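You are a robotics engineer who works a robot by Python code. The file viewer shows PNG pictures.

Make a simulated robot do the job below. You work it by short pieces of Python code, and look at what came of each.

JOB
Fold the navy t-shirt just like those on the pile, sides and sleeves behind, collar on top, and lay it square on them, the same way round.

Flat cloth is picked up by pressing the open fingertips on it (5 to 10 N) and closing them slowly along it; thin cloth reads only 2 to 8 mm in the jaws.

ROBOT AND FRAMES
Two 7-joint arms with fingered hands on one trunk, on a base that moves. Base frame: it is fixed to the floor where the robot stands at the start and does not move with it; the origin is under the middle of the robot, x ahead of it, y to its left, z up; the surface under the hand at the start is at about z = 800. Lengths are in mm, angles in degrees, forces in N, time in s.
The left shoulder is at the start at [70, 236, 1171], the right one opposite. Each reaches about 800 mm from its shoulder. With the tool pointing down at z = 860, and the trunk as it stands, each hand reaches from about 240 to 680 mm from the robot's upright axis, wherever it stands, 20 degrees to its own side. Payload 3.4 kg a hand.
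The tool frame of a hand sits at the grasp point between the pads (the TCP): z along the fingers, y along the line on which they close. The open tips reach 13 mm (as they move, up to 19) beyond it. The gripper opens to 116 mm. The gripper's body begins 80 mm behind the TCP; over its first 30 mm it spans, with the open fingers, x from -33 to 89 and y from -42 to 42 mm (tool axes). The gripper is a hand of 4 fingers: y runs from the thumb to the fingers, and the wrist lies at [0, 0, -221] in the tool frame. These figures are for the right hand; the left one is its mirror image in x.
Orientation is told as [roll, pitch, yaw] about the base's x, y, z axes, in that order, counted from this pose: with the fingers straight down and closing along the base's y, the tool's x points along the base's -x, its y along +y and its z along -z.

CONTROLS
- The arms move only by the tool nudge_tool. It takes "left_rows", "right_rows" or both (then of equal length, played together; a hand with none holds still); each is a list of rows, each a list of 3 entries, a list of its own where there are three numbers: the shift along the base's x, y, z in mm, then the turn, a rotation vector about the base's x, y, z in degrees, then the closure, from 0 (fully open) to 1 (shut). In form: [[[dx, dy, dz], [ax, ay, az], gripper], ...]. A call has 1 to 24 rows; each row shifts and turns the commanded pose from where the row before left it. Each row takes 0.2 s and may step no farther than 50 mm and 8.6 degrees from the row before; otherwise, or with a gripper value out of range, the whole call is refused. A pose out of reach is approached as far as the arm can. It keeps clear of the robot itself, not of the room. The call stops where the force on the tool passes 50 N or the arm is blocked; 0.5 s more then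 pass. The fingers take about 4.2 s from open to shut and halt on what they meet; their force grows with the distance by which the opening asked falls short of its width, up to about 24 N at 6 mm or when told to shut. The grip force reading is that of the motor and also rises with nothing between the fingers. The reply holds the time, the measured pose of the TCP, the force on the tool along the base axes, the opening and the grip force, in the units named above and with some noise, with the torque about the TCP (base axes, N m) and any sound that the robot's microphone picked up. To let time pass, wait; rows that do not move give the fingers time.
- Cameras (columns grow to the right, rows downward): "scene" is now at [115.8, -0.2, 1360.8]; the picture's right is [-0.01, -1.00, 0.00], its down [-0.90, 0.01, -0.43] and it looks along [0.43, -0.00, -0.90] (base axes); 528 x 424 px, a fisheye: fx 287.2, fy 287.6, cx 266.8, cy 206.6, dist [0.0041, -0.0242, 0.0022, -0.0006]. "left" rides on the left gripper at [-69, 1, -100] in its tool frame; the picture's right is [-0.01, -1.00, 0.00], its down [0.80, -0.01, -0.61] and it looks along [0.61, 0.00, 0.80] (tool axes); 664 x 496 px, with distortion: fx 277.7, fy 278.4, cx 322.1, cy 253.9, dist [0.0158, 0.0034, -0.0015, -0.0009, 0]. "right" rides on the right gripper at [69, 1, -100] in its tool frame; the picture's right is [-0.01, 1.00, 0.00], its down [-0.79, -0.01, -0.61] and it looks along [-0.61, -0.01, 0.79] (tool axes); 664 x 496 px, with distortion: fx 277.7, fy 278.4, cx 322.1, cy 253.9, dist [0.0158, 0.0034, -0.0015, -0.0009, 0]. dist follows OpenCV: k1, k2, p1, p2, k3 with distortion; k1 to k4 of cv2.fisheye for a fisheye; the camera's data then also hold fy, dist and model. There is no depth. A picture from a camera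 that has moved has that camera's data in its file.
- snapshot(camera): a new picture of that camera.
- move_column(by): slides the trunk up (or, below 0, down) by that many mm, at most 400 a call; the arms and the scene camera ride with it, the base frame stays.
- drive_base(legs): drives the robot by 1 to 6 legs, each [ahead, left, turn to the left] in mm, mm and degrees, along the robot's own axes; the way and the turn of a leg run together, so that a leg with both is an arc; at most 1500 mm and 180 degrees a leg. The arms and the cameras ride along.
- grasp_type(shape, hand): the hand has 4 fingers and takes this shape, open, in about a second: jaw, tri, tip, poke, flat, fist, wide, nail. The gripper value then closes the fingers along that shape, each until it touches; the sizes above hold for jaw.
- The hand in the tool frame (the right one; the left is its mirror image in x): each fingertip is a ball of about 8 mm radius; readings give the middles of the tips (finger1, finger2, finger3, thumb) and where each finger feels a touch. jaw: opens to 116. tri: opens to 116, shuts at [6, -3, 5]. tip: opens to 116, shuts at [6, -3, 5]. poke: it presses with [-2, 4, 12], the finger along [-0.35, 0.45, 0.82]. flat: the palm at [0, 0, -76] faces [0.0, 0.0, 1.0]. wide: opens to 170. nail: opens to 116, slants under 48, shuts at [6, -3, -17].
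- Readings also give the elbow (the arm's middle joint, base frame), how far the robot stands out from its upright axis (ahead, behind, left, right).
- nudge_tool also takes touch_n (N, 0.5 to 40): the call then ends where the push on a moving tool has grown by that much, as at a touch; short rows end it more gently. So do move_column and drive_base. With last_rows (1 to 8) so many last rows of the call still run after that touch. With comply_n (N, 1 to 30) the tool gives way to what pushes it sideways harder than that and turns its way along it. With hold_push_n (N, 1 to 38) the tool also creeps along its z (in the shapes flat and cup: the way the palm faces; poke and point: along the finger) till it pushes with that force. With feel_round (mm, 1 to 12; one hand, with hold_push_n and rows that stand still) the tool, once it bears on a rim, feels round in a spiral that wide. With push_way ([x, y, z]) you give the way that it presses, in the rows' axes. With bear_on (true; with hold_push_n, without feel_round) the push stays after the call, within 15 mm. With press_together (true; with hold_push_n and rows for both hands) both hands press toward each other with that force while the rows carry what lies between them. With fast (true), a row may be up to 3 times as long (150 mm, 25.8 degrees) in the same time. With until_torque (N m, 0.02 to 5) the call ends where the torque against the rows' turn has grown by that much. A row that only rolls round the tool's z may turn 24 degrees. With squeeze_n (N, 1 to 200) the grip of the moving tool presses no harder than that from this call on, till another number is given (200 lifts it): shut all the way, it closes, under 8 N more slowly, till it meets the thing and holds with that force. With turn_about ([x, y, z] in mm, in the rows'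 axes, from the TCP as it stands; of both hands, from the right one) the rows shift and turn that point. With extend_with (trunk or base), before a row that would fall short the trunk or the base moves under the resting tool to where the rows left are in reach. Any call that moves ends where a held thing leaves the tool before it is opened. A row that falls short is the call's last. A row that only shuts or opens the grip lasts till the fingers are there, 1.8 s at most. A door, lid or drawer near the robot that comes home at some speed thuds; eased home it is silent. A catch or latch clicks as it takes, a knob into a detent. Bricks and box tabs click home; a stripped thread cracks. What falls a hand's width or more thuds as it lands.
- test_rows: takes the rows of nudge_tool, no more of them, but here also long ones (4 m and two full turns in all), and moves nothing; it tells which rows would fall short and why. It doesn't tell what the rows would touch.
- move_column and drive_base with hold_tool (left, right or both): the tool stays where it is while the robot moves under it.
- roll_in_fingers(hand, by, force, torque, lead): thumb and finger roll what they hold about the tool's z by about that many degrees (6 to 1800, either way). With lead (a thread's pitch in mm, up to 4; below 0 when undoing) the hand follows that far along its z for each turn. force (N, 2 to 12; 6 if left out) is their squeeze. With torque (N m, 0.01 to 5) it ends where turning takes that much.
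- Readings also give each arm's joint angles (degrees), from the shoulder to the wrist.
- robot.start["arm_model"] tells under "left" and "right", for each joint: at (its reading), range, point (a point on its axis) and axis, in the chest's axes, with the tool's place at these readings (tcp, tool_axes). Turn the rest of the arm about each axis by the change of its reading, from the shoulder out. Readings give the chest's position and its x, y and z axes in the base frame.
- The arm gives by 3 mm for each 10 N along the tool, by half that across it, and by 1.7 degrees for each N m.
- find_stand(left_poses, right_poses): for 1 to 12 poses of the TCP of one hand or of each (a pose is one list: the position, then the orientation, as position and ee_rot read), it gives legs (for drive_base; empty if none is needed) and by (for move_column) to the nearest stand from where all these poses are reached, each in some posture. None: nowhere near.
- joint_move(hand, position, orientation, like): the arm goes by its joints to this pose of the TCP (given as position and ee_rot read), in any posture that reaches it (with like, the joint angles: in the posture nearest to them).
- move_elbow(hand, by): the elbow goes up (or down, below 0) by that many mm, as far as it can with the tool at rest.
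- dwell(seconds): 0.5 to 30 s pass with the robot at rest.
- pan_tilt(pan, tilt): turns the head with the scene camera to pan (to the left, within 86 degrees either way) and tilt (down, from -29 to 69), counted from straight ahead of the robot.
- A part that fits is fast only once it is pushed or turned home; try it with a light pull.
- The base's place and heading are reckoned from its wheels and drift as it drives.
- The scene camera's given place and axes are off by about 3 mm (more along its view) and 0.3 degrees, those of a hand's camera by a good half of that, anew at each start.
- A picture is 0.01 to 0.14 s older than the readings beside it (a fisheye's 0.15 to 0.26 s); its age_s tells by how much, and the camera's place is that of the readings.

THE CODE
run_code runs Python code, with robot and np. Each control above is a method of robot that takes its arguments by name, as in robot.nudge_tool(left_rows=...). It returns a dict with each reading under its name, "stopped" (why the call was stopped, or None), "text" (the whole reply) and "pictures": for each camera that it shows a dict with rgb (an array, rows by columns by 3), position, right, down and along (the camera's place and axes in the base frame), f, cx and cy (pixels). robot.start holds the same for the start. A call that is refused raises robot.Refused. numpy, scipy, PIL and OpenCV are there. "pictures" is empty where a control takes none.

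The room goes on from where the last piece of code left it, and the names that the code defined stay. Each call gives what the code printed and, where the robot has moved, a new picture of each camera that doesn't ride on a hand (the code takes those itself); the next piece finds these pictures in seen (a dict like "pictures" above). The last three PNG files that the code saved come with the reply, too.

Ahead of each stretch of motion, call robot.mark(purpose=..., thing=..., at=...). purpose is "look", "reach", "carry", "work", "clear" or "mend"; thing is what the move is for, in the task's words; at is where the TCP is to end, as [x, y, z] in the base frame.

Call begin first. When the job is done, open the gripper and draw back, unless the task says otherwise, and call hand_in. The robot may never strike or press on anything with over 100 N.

Request:
begin()

```text
The code runs in /workdir/runs/start0.
clock: 0.0
left_position: [608.3, 236.5, 1019.9]
left_ee_rot: [-0.2, 0.0, 0.2]
left_force: [0.0, 0.0, 0.0]
left_wrist_torque: [0.0, 0.0, 0.0]
left_opening: 115.8
left_finger_force: 0.1
left_shape: jaw
left_fingertips: [[-19.2, 65.9, 5.1], [18.8, 67.0, 4.9], [18.5, -65.9, 4.8], [-18.7, -66.7, 5.2]]
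left_joint angles: [95.2, 28.7, -84.7, 54.6, -90.8, 98.7, -63.8]
left_elbow: [322.0, 343.0, 1196.0]
right_position: [336.9, -87.3, 1131.0]
right_ee_rot: [0.0, 0.1, 0.0]
right_force: [0.0, 0.0, 0.0]
right_wrist_torque: [0.0, 0.0, 0.0]
right_opening: 115.8
right_finger_force: 0.1
right_shape: jaw
right_fingertips: [[19.0, 67.0, 5.9], [-19.0, 66.3, 5.1], [-18.6, -65.6, 4.5], [18.7, -66.0, 5.4]]
right_joint angles: [121.2, 37.5, -86.3, 116.6, 122.5, -98.4, -7.6]
right_elbow: [270.0, -380.0, 1294.0]
trunk travel left (down, up): [-678.0, 262.0]
robot x, y, heading: [0.8, -0.2, 0.1]
stands out: [700.0, 260.0, 410.0, 440.0]
chest position: [3.6, 0.3, 1170.9]
chest axes: [[1.0, 0.0, -0.0031], [0.0, 1.0, -0.0002], [0.0031, 0.0002, 1.0]]
head pan, tilt: [-0.5, 64.3]
at 0 s; pictures: scene
```

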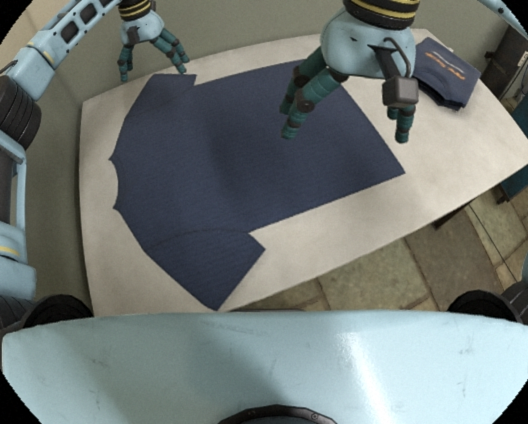

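```python
import cv2, json
from PIL import Image
print(robot.start.keys())
def save(p,name,s=2):
    im=Image.fromarray(p['rgb']); im=im.resize((im.width*s,im.height*s),Image.LANCZOS); im.save(name)
P0={}
for c in ['scene','left','right']:
    r=robot.snapshot(camera=c); p=r['pictures'][c]; P0[c]=p
    print(c,{k:v for k,v in p.items() if k!='rgb'})
    save(p,c+'.png',3 if c=='scene' else 2)
print(robot.start['arm_model'])
```

```text
dict_keys(['stopped', 'text', 'clock', 'left_position', 'left_ee_rot', 'left_force', 'left_wrist_torque', 'left_opening', 'left_finger_force', 'left_shape', 'left_fingertips', 'left_joint angles', 'left_elbow', 'right_position', 'right_ee_rot', 'right_force', 'right_wrist_torque', 'right_opening', 'right_finger_force', 'right_shape', 'right_fingertips', 'right_joint angles', 'right_elbow', 'trunk travel left (down, up)', 'robot x, y, heading', 'stands out', 'chest position', 'chest axes', 'head pan, tilt', 'pictures', 'arm_model'])
scene {'position': array([ 1.1580e+02, -2.0000e-01,  1.3608e+03]), 'right': array([-8.1e-03, -1.0e+00,  2.0e-04]), 'down': array([-0.9023,  0.0072, -0.4311]), 'along': array([ 0.4311, -0.0037, -0.9023]), 'f': 287.2, 'cx': 266.8, 'cy': 206.6, 'fy': 287.6, 'dist': array([ 0.0041, -0.0242,  0.0022, -0.0006]), 'model': 'fisheye', 'age_s': 0.209}
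left {'position': array([ 676.8,  236.9, 1120.2]), 'right': array([ 0.0124, -0.9999,  0.001 ]), 'down': array([-0.7949, -0.0093,  0.6068]), 'along': array([-0.6067, -0.0083, -0.7949]), 'f': 277.7, 'cx': 322.1, 'cy': 253.9, 'fy': 278.4, 'dist': array([ 0.0158,  0.0034, -0.0015, -0.0009,  0.    ]), 'model': 'radial', 'age_s': 0.029}
right {'position': array([ 268.7,  -87.8, 1232. ]), 'right': array([0.008 , 1.    , 0.0022]), 'down': array([ 0.7957, -0.0077,  0.6057]), 'along': array([ 0.6056, -0.0031, -0.7957]), 'f': 277.7, 'cx': 322.1, 'cy': 253.9, 'fy': 278.4, 'dist': array([ 0.0158,  0.0034, -0.0015, -0.0009,  0.    ]), 'model': 'radial', 'age_s': 0.027}
{'left': {'at': [95.16, 28.73, -84.69, 54.58, -90.76, 98.72, -63.83], 'range': [[-66.0, 170.0], [-23.0, 147.0], [-147.0, 147.0], [2.0, 144.0], [-164.0, 164.0], [-115.0, 115.0], [-172.0, 172.0]], 'point': [[66.4, 168.9, 0.3], [66.4, 235.8, 0.4], [138.0, 275.3, 7.1], [318.6, 342.3, 26.6], [417.4, 326.0, 41.7], [600.5, 236.6, 74.4], [600.9, 236.5, 19.4]], 'axis': [[0.0, -1.0, -0.0002], [-0.0931, -0.0002, 0.9957], [-0.8731, -0.4807, -0.0817], [0.137, -0.081, -0.9873], [-0.8874, 0.4329, -0.1587], [0.4384, 0.8988, 0.0005], [-0.0066, 0.0026, 1.0]], 'slides': [False, False, False, False, False, False, False], 'tcp': [602.0, 236.1, -147.0], 'tool_axes': [[-1.0, -0.003, -0.0066], [-0.003, 1.0, -0.0027], [0.0066, -0.0026, -1.0]]}, 'right': {'at': [121.19, 37.47, -86.32, 116.61, 122.46, -98.37, -7.64], 'range': [[-66.0, 170.0], [-23.0, 147.0], [-147.0, 147.0], [2.0, 144.0], [-164.0, 164.0], [-115.0, 115.0], [-172.0, 172.0]], 'point': [[66.4, -169.4, 0.3], [66.4, -236.3, 0.2], [122.0, -286.3, 34.1], [265.6, -380.1, 123.8], [301.8, -290.3, 153.4], [328.7, -87.9, 183.7], [329.0, -87.9, 128.7]], 'axis': [[0.0, -1.0, -0.0002], [0.5205,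 0.0002, -0.8539], [0.6777, -0.6085, 0.413], [-0.5527, -0.0511, 0.8318], [0.1302, 0.9806, 0.1467], [0.9912, -0.1324, 0.0052], [0.0053, 0.0005, -1.0]], 'slides': [False, False, False, False, False, False, False], 'tcp': [329.9, -87.8, -37.7], 'tool_axes': [[-1.0, -0.0006, -0.0053], [-0.0006, 1.0, 0.0005], [0.0053, 0.0005, -1.0]]}}
at 0 s; pictures: scene.png, left.png, right.png
```

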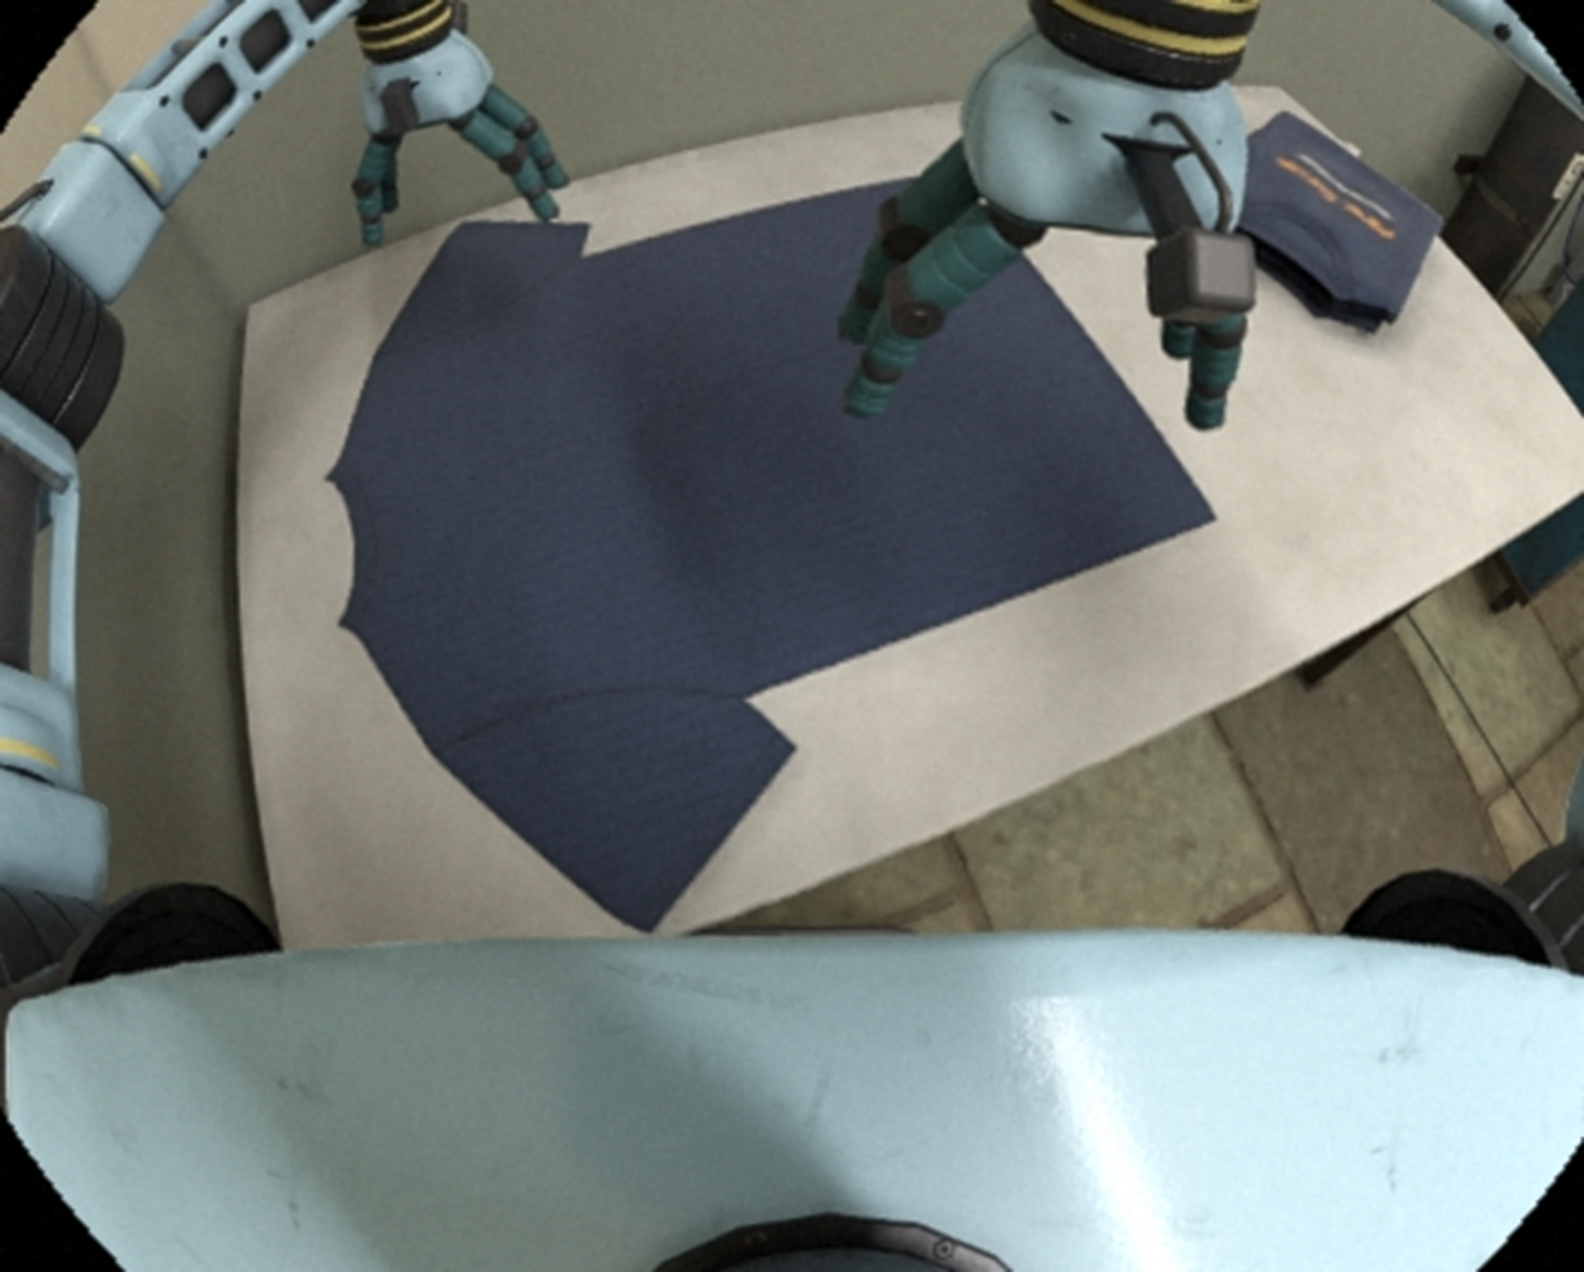

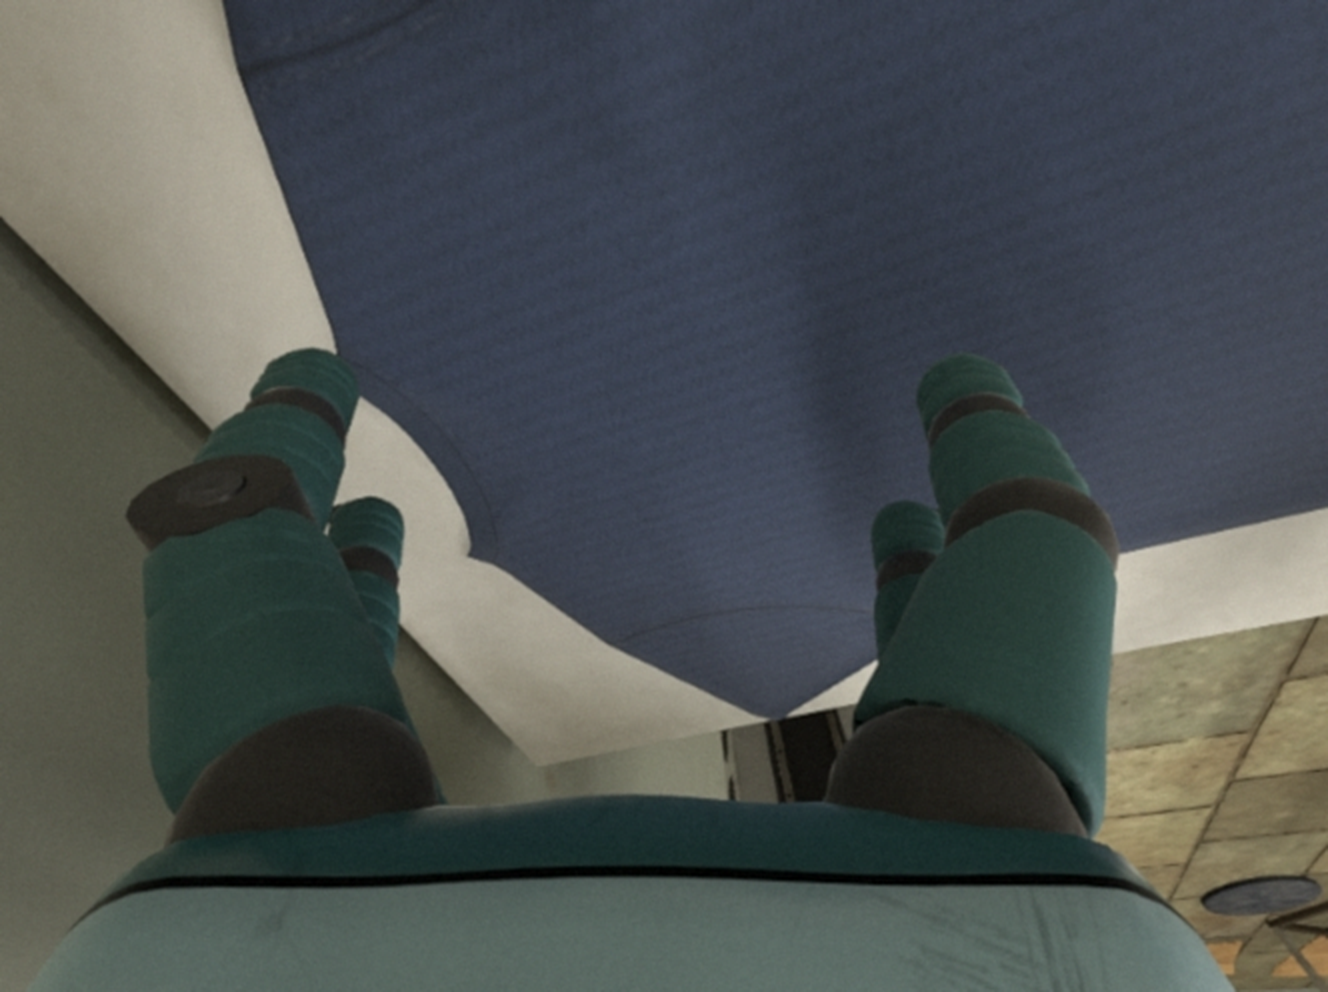

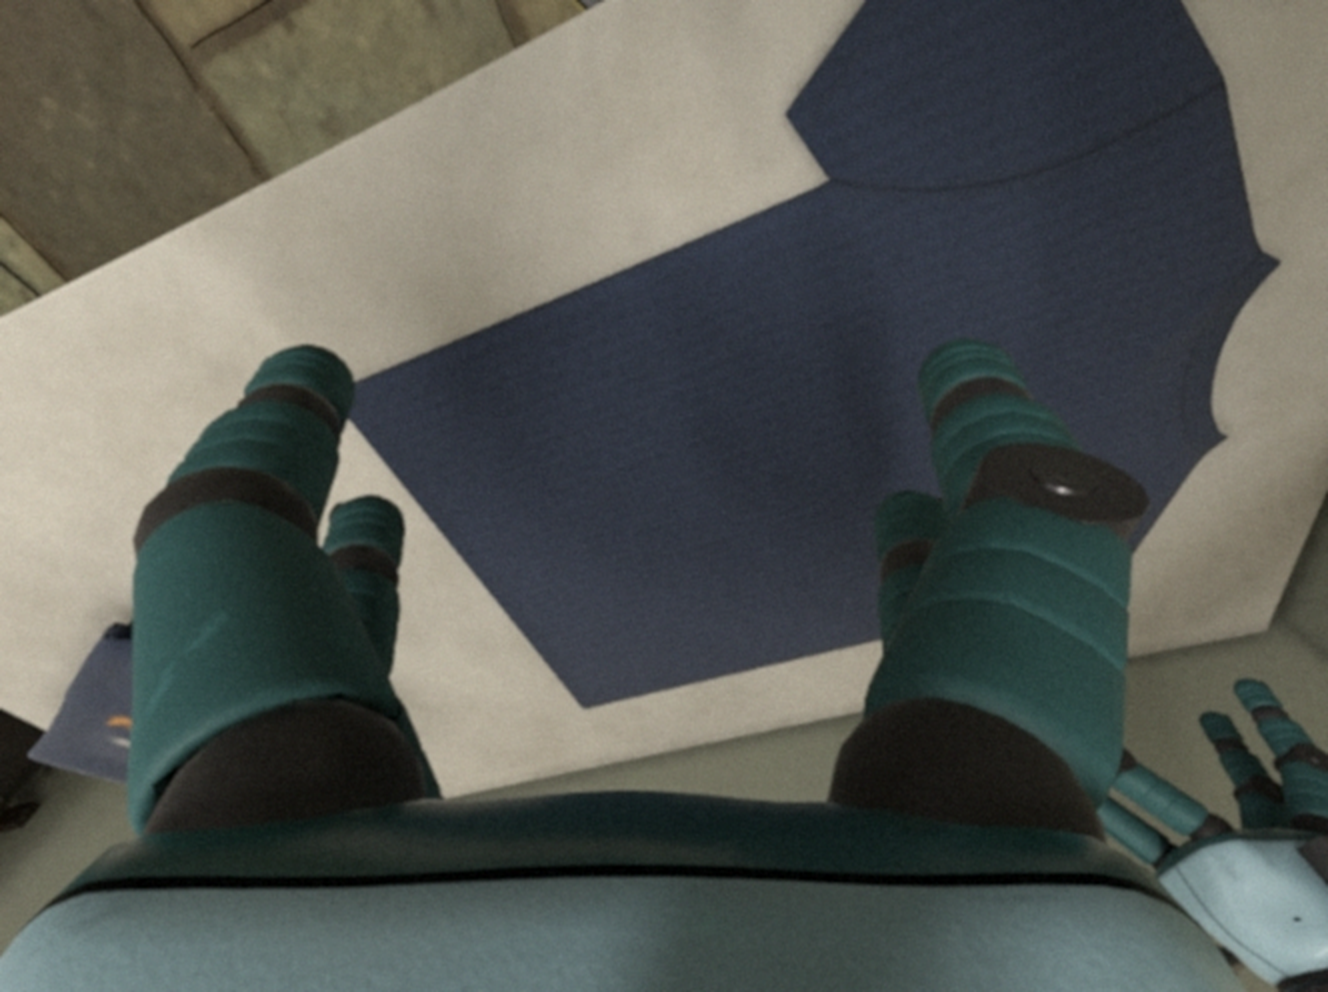

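```python
def proj(p,X):
    X=np.asarray(X,float); sh=X.shape[:-1]; X=X.reshape(-1,3)-np.array(p['position'])
    x=X@np.array(p['right']); y=X@np.array(p['down']); z=X@np.array(p['along'])
    d=p['dist']
    if p['model']=='fisheye':
        r=np.hypot(x,y); th=np.arctan2(r,z); td=th*(1+d[0]*th**2+d[1]*th**4+d[2]*th**6+d[3]*th**8)
        s=td/np.maximum(r,1e-9); u=x*s; v=y*s; bad=th>1.4
    else:
        bad=z<1; z=np.maximum(z,1); a=x/z;b=y/z; r2=a*a+b*b; k=1+d[0]*r2+d[1]*r2**2+d[4]*r2**3
        u=a*k+2*d[2]*a*b+d[3]*(r2+2*a*a); v=b*k+d[2]*(r2+2*b*b)+2*d[3]*a*b
        bad|=r2>4
    U=np.stack([u*p['f']+p['cx'],v*p['fy']+p['cy']],-1); U[bad]=-1000
    return U.reshape(*sh,2)
def ray(p,uv):
    K=np.array([[p['f'],0,p['cx']],[0,p['fy'],p['cy']],[0,0,1.]])
    pts=np.array(uv,float).reshape(-1,1,2)
    if p['model']=='fisheye': n=cv2.fisheye.undistortPoints(pts,K,np.array(p['dist'],float))
    else: n=cv2.undistortPoints(pts,K,np.array(p['dist'],float))
    n=n.reshape(-1,2)
    d=n[:,:1]*np.array(p['right'])+n[:,1:]*np.array(p['down'])+np.array(p['along'])
    return d/np.linalg.norm(d,axis=1,keepdims=True)
def back(p,uv,z=800):
    d=ray(p,uv); o=np.array(p['position']); t=(z-o[2])/d[:,2]; return o+d*t[:,None]
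def tri(obs):
    A=np.zeros((3,3));b=np.zeros(3)
    for p,uv in obs:
        d=ray(p,[uv])[0]; M=np.eye(3)-np.outer(d,d); A+=M;b+=M@np.array(p['position'])
    X=np.linalg.solve(A,b); return X,[np.round(proj(p,X)-uv,1) for p,uv in obs]
def ortho(p,xr=(0,1100),yr=(-1000,600),z=800,s=1.0,grid=100,name=None,gain=1.0):
    xs=np.arange(xr[1],xr[0],-1/s); ys=np.arange(yr[1],yr[0],-1/s)
    Y,X=np.meshgrid(ys,xs); U=proj(p,np.stack([X,Y,np.full_like(X,z)],-1)).astype(np.float32)
    im=cv2.remap(p['rgb'],U[...,0],U[...,1],cv2.INTER_CUBIC)
    im=np.clip(im*float(gain),0,255).astype(np.uint8)
    if grid:
        o=im.copy()
        for x in range(int(np.ceil(xr[0]/grid))*grid,xr[1],grid):
            r=int((xr[1]-x)*s); cv2.line(o,(0,r),(o.shape[1],r),(255,255,0),1); cv2.putText(im,str(x),(2,r-2),0,.45,(255,0,0),1);cv2.putText(o,str(x),(2,r-2),0,.45,(255,0,0),1)
        for y in range(int(np.ceil(yr[0]/grid))*grid,yr[1],grid):
            c=int((yr[1]-y)*s); cv2.line(o,(c,0),(c,o.shape[0]),(255,255,0),1); cv2.putText(im,str(y),(c+2,12),0,.45,(255,0,0),1);cv2.putText(o,str(y),(c+2,12),0,.45,(255,0,0),1)
        im=cv2.addWeighted(im,.7,o,.3,0)
    if name: Image.fromarray(im).save(name)
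    return im
ortho(P0['scene'],name='o.png',yr=(-1100,600),xr=(-100,1200))
S=P0['scene'];R=P0['right'];L=P0['left']
def s3(u,v): return ((u+.5)/3-.5,(v+.5)/3-.5)
def s2(u,v): return ((u+.5)/2-.5,(v+.5)/2-.5)
print(tri([(S,s3(796,747)),(R,s2(787,116))]))
print(tri([(S,s3(748,699)),(R,s2(829,180))]))
print(tri([(S,s3(340,625)),(R,s2(1280,262)),(L,s2(468,557))]))
print(tri([(S,s3(327,477)),(R,s2(1227,437))]))
print(tri([(S,s3(1442,219)),(R,s2(28,755))]))
print(tri([(S,s3(247,306)),(R,s2(1270,632))]))
im=Image.fromarray(S['rgb']).crop((390,15,500,125)).resize((1100,1100),Image.BICUBIC); im.save('pile.png')
```

```text
(array([287.55964944,   2.01167148, 804.83837817]), [array([-0., -0.]), array([-0.1, -0.1])])
(array([321.94623296,  34.79983053, 805.76105889]), [array([-0. , -0.1]), array([-0.1, -0.1])])
(array([382.62967021, 368.83740604, 799.1342465 ]), [array([-1. ,  0.3]), array([-1.5,  0.9]), array([ 0.9, -0. ])])
(array([519.90700281, 411.61911635, 810.8916223 ]), [array([0.1, 0.5]), array([0.3, 0.7])])
(array([ 924.69503376, -841.60974924,  860.95614166]), [array([0.1, 0.5]), array([0.1, 0.9])])
(array([778.82068532, 621.00325317, 805.94091058]), [array([0. , 0.2]), array([0.2, 0.4])])
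at 0 s; pictures: o.png, pile.png
```

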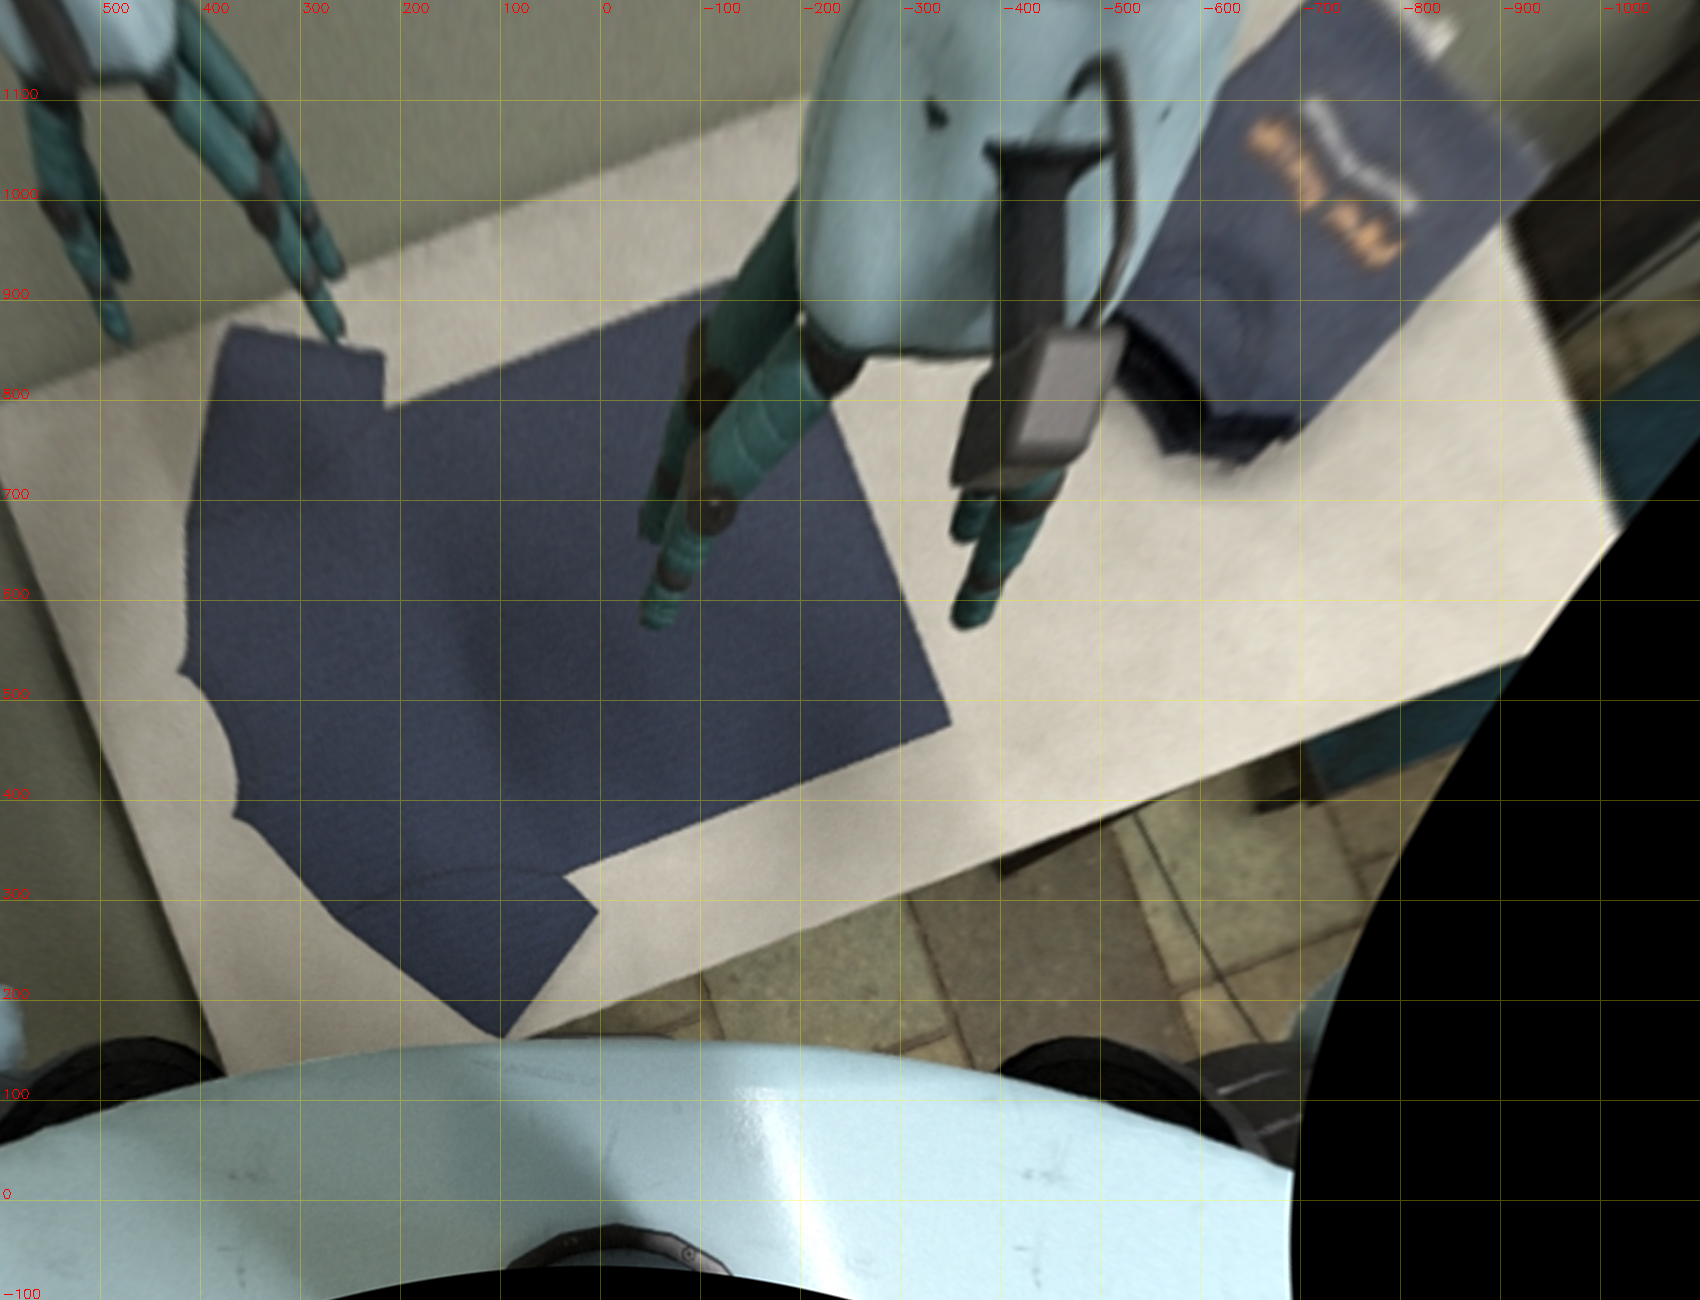

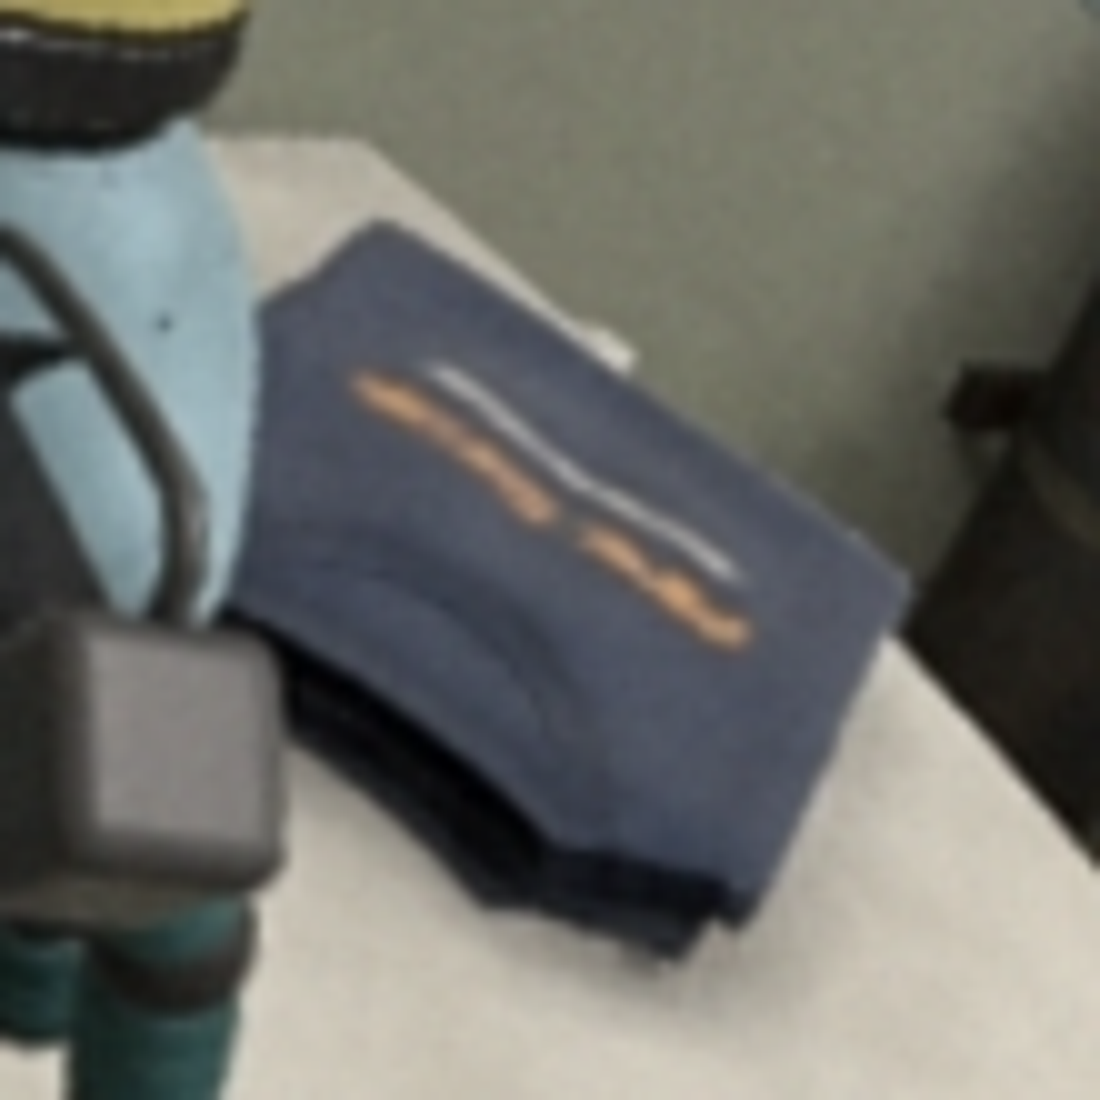

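```python
ZT=803
tb=back(S,[s3(690,930),s3(950,832),s3(1310,655),s3(1580,495)],ZT); print(tb)
d=tb[-1]-tb[0]; print(np.degrees(np.arctan2(d[0],-d[1])))
print(back(L,[s2(540,765),s2(1320,618),s2(725,732),s2(835,712)],ZT))
print(back(R,[s2(0,318),s2(580,0),s2(1270,632),s2(450,797),s2(585,708)],ZT))
print(back(S,[s3(247,306),s3(1278,88),s3(280,945)],ZT))
ortho(S,xr=(600,1200),yr=(-1000,-350),z=860,s=2,grid=50,name='o.png',gain=1.3)
im=Image.fromarray(L['rgb']).crop((230,310,480,420)).resize((1500,660),Image.BICUBIC); im=Image.fromarray(np.clip(np.array(im)*1.8,0,255).astype(np.uint8)); im.save('col.png')
```

```text
[[ 164.13903933   70.49001111  803.        ]
 [ 227.23732667  -99.32359126  803.        ]
 [ 348.79814889 -408.75920597  803.        ]
 [ 537.19987131 -910.61405207  803.        ]]
20.81910304908314
[[  77.6030988   344.5573085   803.        ]
 [ 326.70555957 -323.7968688   803.        ]
 [ 145.03953759  146.80966069  803.        ]
 [ 182.43710727   41.06860794  803.        ]]
[[ 412.5059267  -571.57361002  803.        ]
 [ 234.11910293 -123.03166526  803.        ]
 [ 780.92824118  624.73216356  803.        ]
 [1167.31564736 -402.8198643   803.        ]
 [ 928.19621551 -171.59855892  803.        ]]
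[[ 783.7486466   625.08114139  803.        ]
 [1308.34846117 -763.38321376  803.        ]
 [ 127.80453897  373.78185001  803.        ]]
at 0 s; pictures: o.png, col.png
```

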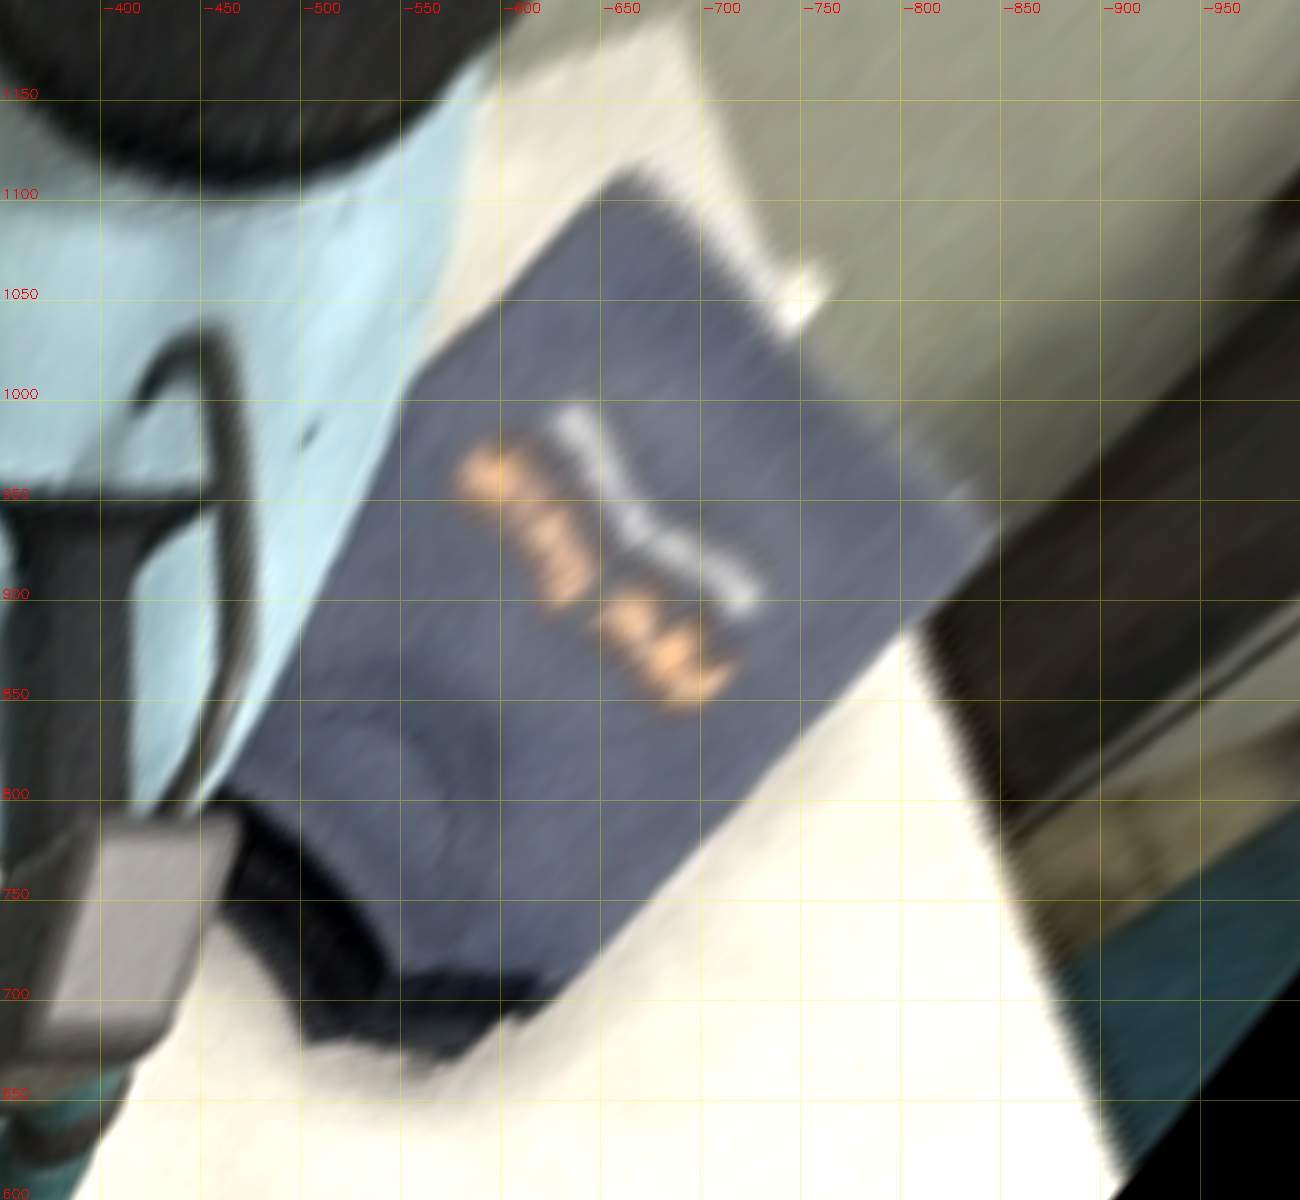

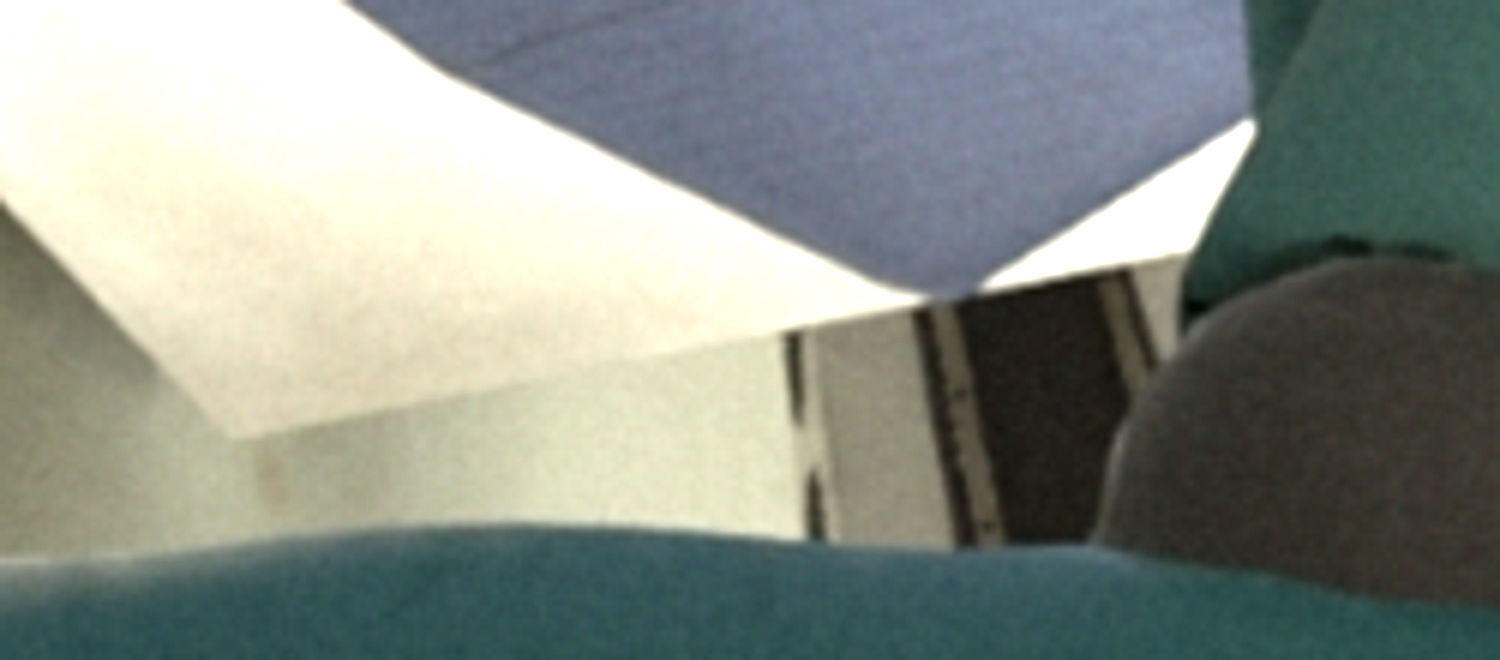

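```python
import time
from scipy.spatial.transform import Rotation as Rot
TH=20.6; c_,s_=np.cos(np.radians(TH)),np.sin(np.radians(TH))
RT=np.array([[c_,-s_,0],[s_,c_,0],[0,0,1]])   # table->base
def T2B(p): return np.asarray(p,float)@RT.T
def B2T(p): return np.asarray(p,float)@RT
for nm,uv in dict(sideback=(725,735),rail1=(772,724),rail2=(830,714)).items():
    d=ray(L,[s2(*uv)])[0]; o=L['position']
    print(nm,[np.round(o+d*(x-o[0])/d[0]) for x in (-80,-120,-160,-200,-250)])
def orthoT(p,ar=(100,1000),br=(-1250,400),z=803,s=1.0,grid=100,name=None,gain=1.0,marks=()):
    q=dict(p)
    for k in ('position','right','down','along'): q[k]=B2T(p[k])
    im=ortho(q,ar,br,z,s,grid,None,gain)
    for m in marks: cv2.circle(im,(int((br[1]-m[1])*s),int((ar[1]-m[0])*s)),4,(0,255,0),1)
    if name: Image.fromarray(im).save(name)
    return im
orthoT(S,br=(-600,350),s=1.5,grid=50,name='o.png',gain=1.3)
orthoT(R,br=(-600,350),s=1.5,grid=50,name='o2.png',gain=1.3)
```

```text
sideback [array([-80., 109., 673.]), array([-120.,  102.,  650.]), array([-160.,   96.,  626.]), array([-200.,   89.,  603.]), array([-250.,   81.,  573.])]
rail1 [array([-80.,  37., 655.]), array([-120.,   26.,  631.]), array([-160.,   16.,  606.]), array([-200.,    5.,  582.]), array([-250.,   -8.,  551.])]
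rail2 [array([-80., -54., 638.]), array([-120.,  -70.,  613.]), array([-160.,  -85.,  587.]), array([-200., -101.,  562.]), array([-250., -120.,  530.])]
at 0 s; pictures: o.png, o2.png
```

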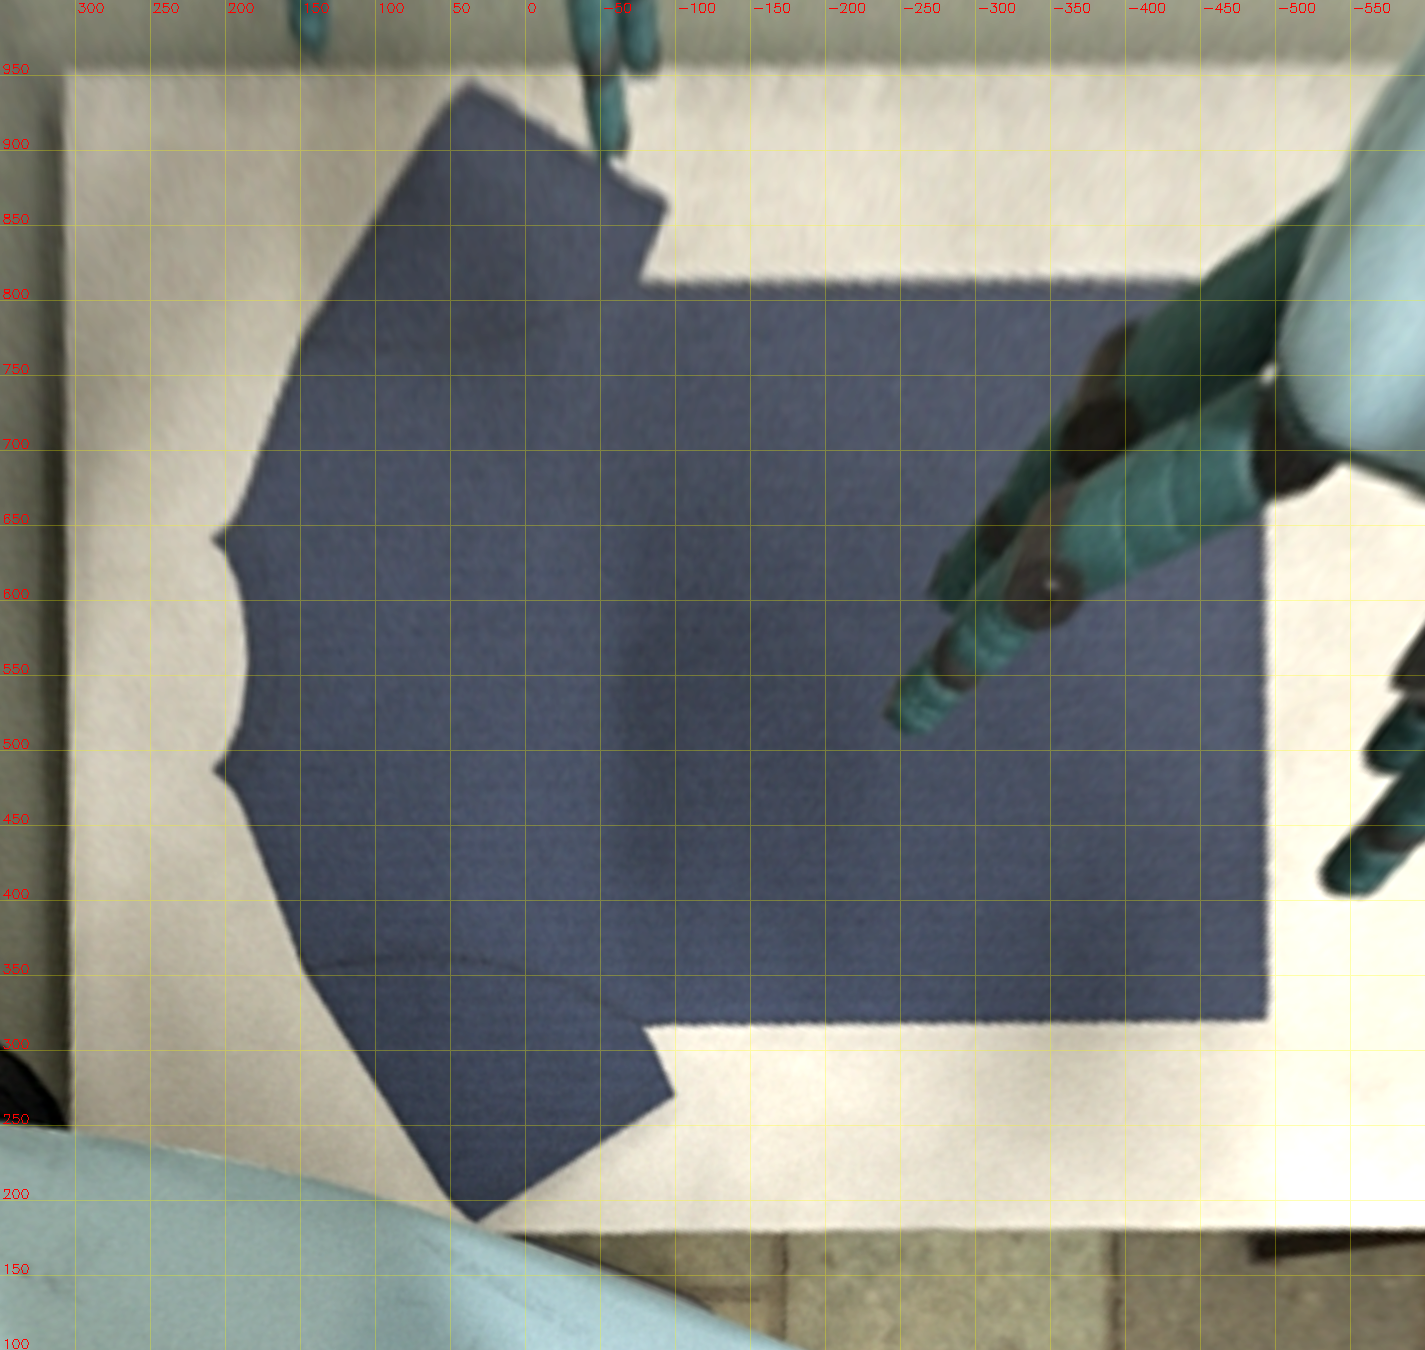

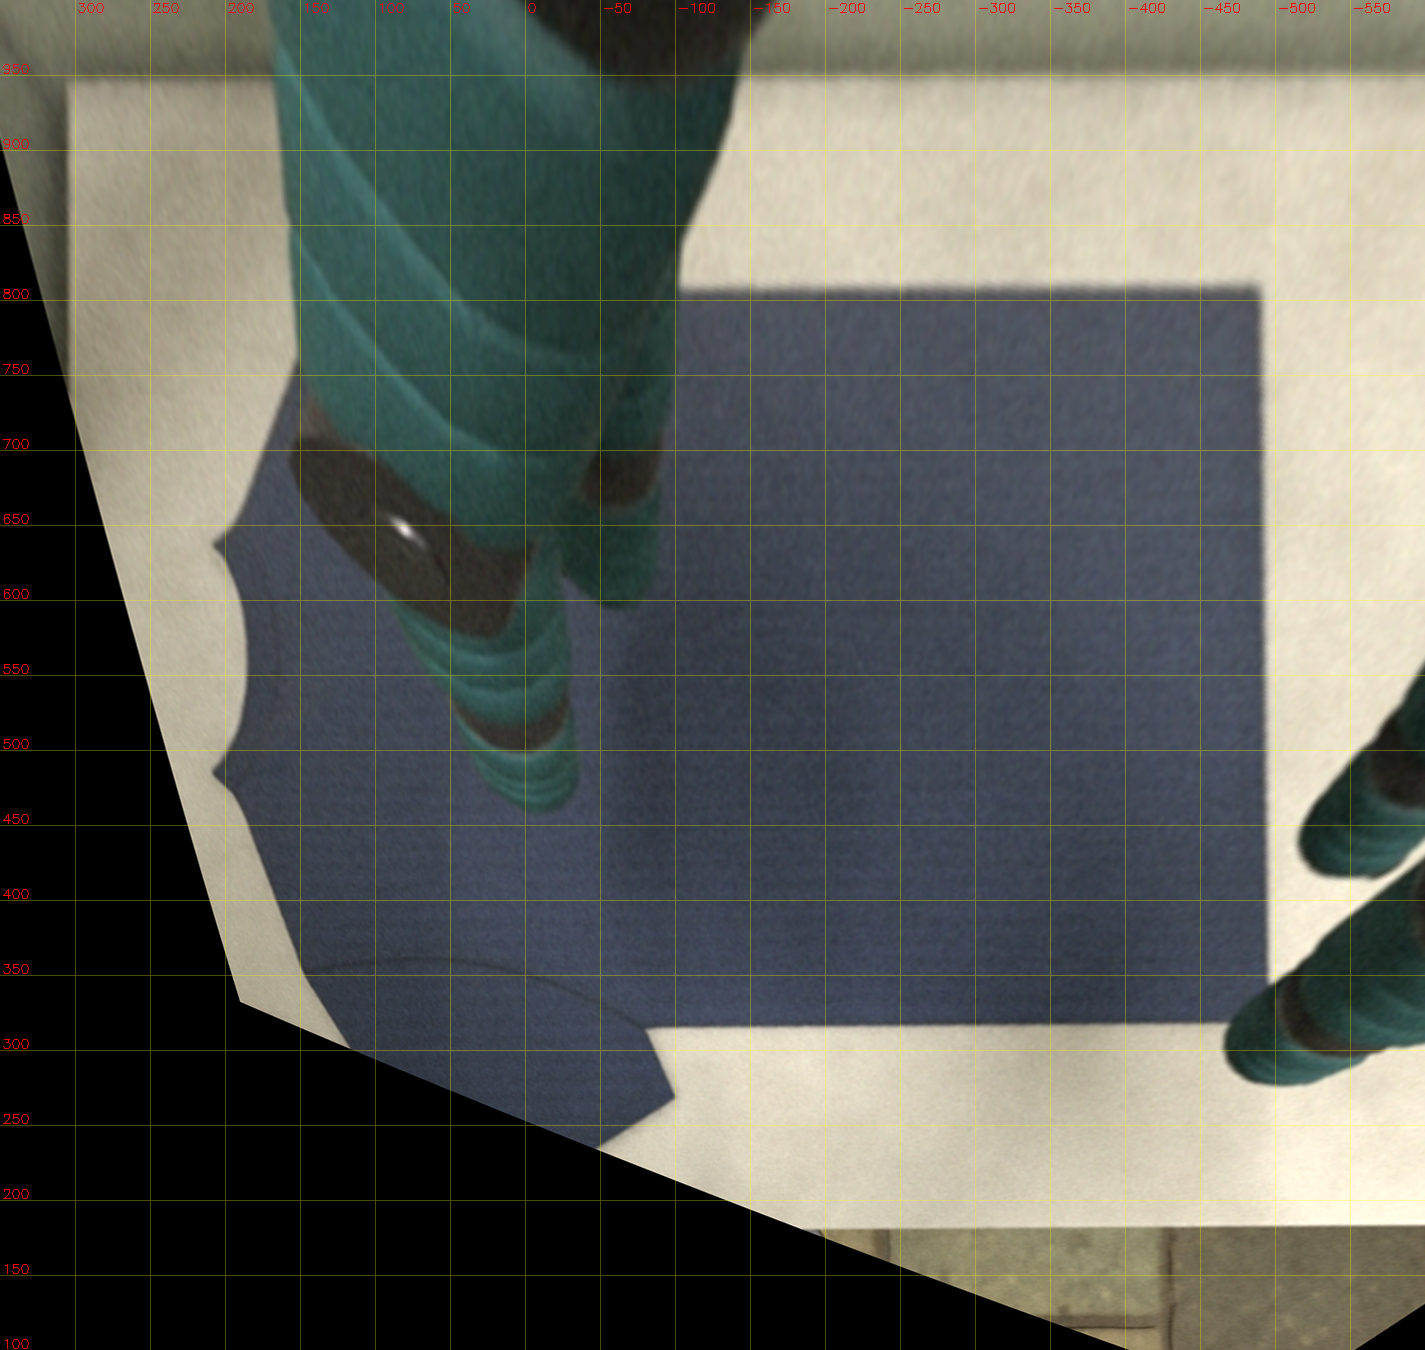

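```python
def tr(**k):
    r=robot.test_rows(**k); print(r['text'][:700]); print('--'); return r
st=robot.start
lp=np.array(st['left_position']); rp=np.array(st['right_position'])
for yaw in (90,-90):
    print('LEFT',yaw)
    tr(left_rows=[[list(np.array([182,228,880])-lp),[0,0,yaw],.7],[[0,0,-65],[0,0,0],.7],[[200,0,170],[0,0,0],1],[[220,0,-160],[0,0,0],1]])
    print('RIGHT',yaw)
    tr(right_rows=[[list(np.array([295,-268,880])-rp),[0,0,yaw],.7],[[0,0,-65],[0,0,0],.7],[[100,0,90],[0,0,0],1],[[100,0,-80],[0,30,0],1]])
```

```text
LEFT 90
left hand would fall short: row 1, 2, 3 (row 1: joint 4 at its end (1 is at the shoulder); short by 130.0 mm and 26.0 degrees; another posture of the arm reaches the last pose; with extend_with the robot looks for a place from which the rows are in reach)
left fingertips at the last pose, as now bent (base frame): [[534.0, 247.0, 821.0], [535.0, 209.0, 820.0], [667.0, 209.0, 821.0], [666.0, 247.0, 821.0]]
--
RIGHT 90
every row is in reach
right fingertips at the last pose, as now bent (base frame): [[434.0, -287.0, 854.0], [434.0, -249.0, 854.0], [548.0, -249.0, 788.0], [548.0, -287.0, 788.0]]
--
LEFT -90
left hand would fall short: row 1, 2, 3 (row 1: joint 4 at its end (1 is at the shoulder); short by 128.0 mm and 26.0 degrees; another posture of the arm reaches the last pose; with extend_with the robot looks for a place from which the rows are in reach)
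left fingertips at the last pose, as now bent (base frame): [[667.0, 209.0, 821.0], [666.0, 247.0, 820.0], [534.0, 247.0, 821.0], [535.0, 209.0, 821.0]]
--
RIGHT -90
every row is in reach
right fingertips at the last pose, as now bent (base frame): [[548.0, -249.0, 788.0], [548.0, -287.0, 788.0], [434.0, -287.0, 854.0], [434.0, -249.0, 854.0]]
--
at 0 s; pictures: scene
```

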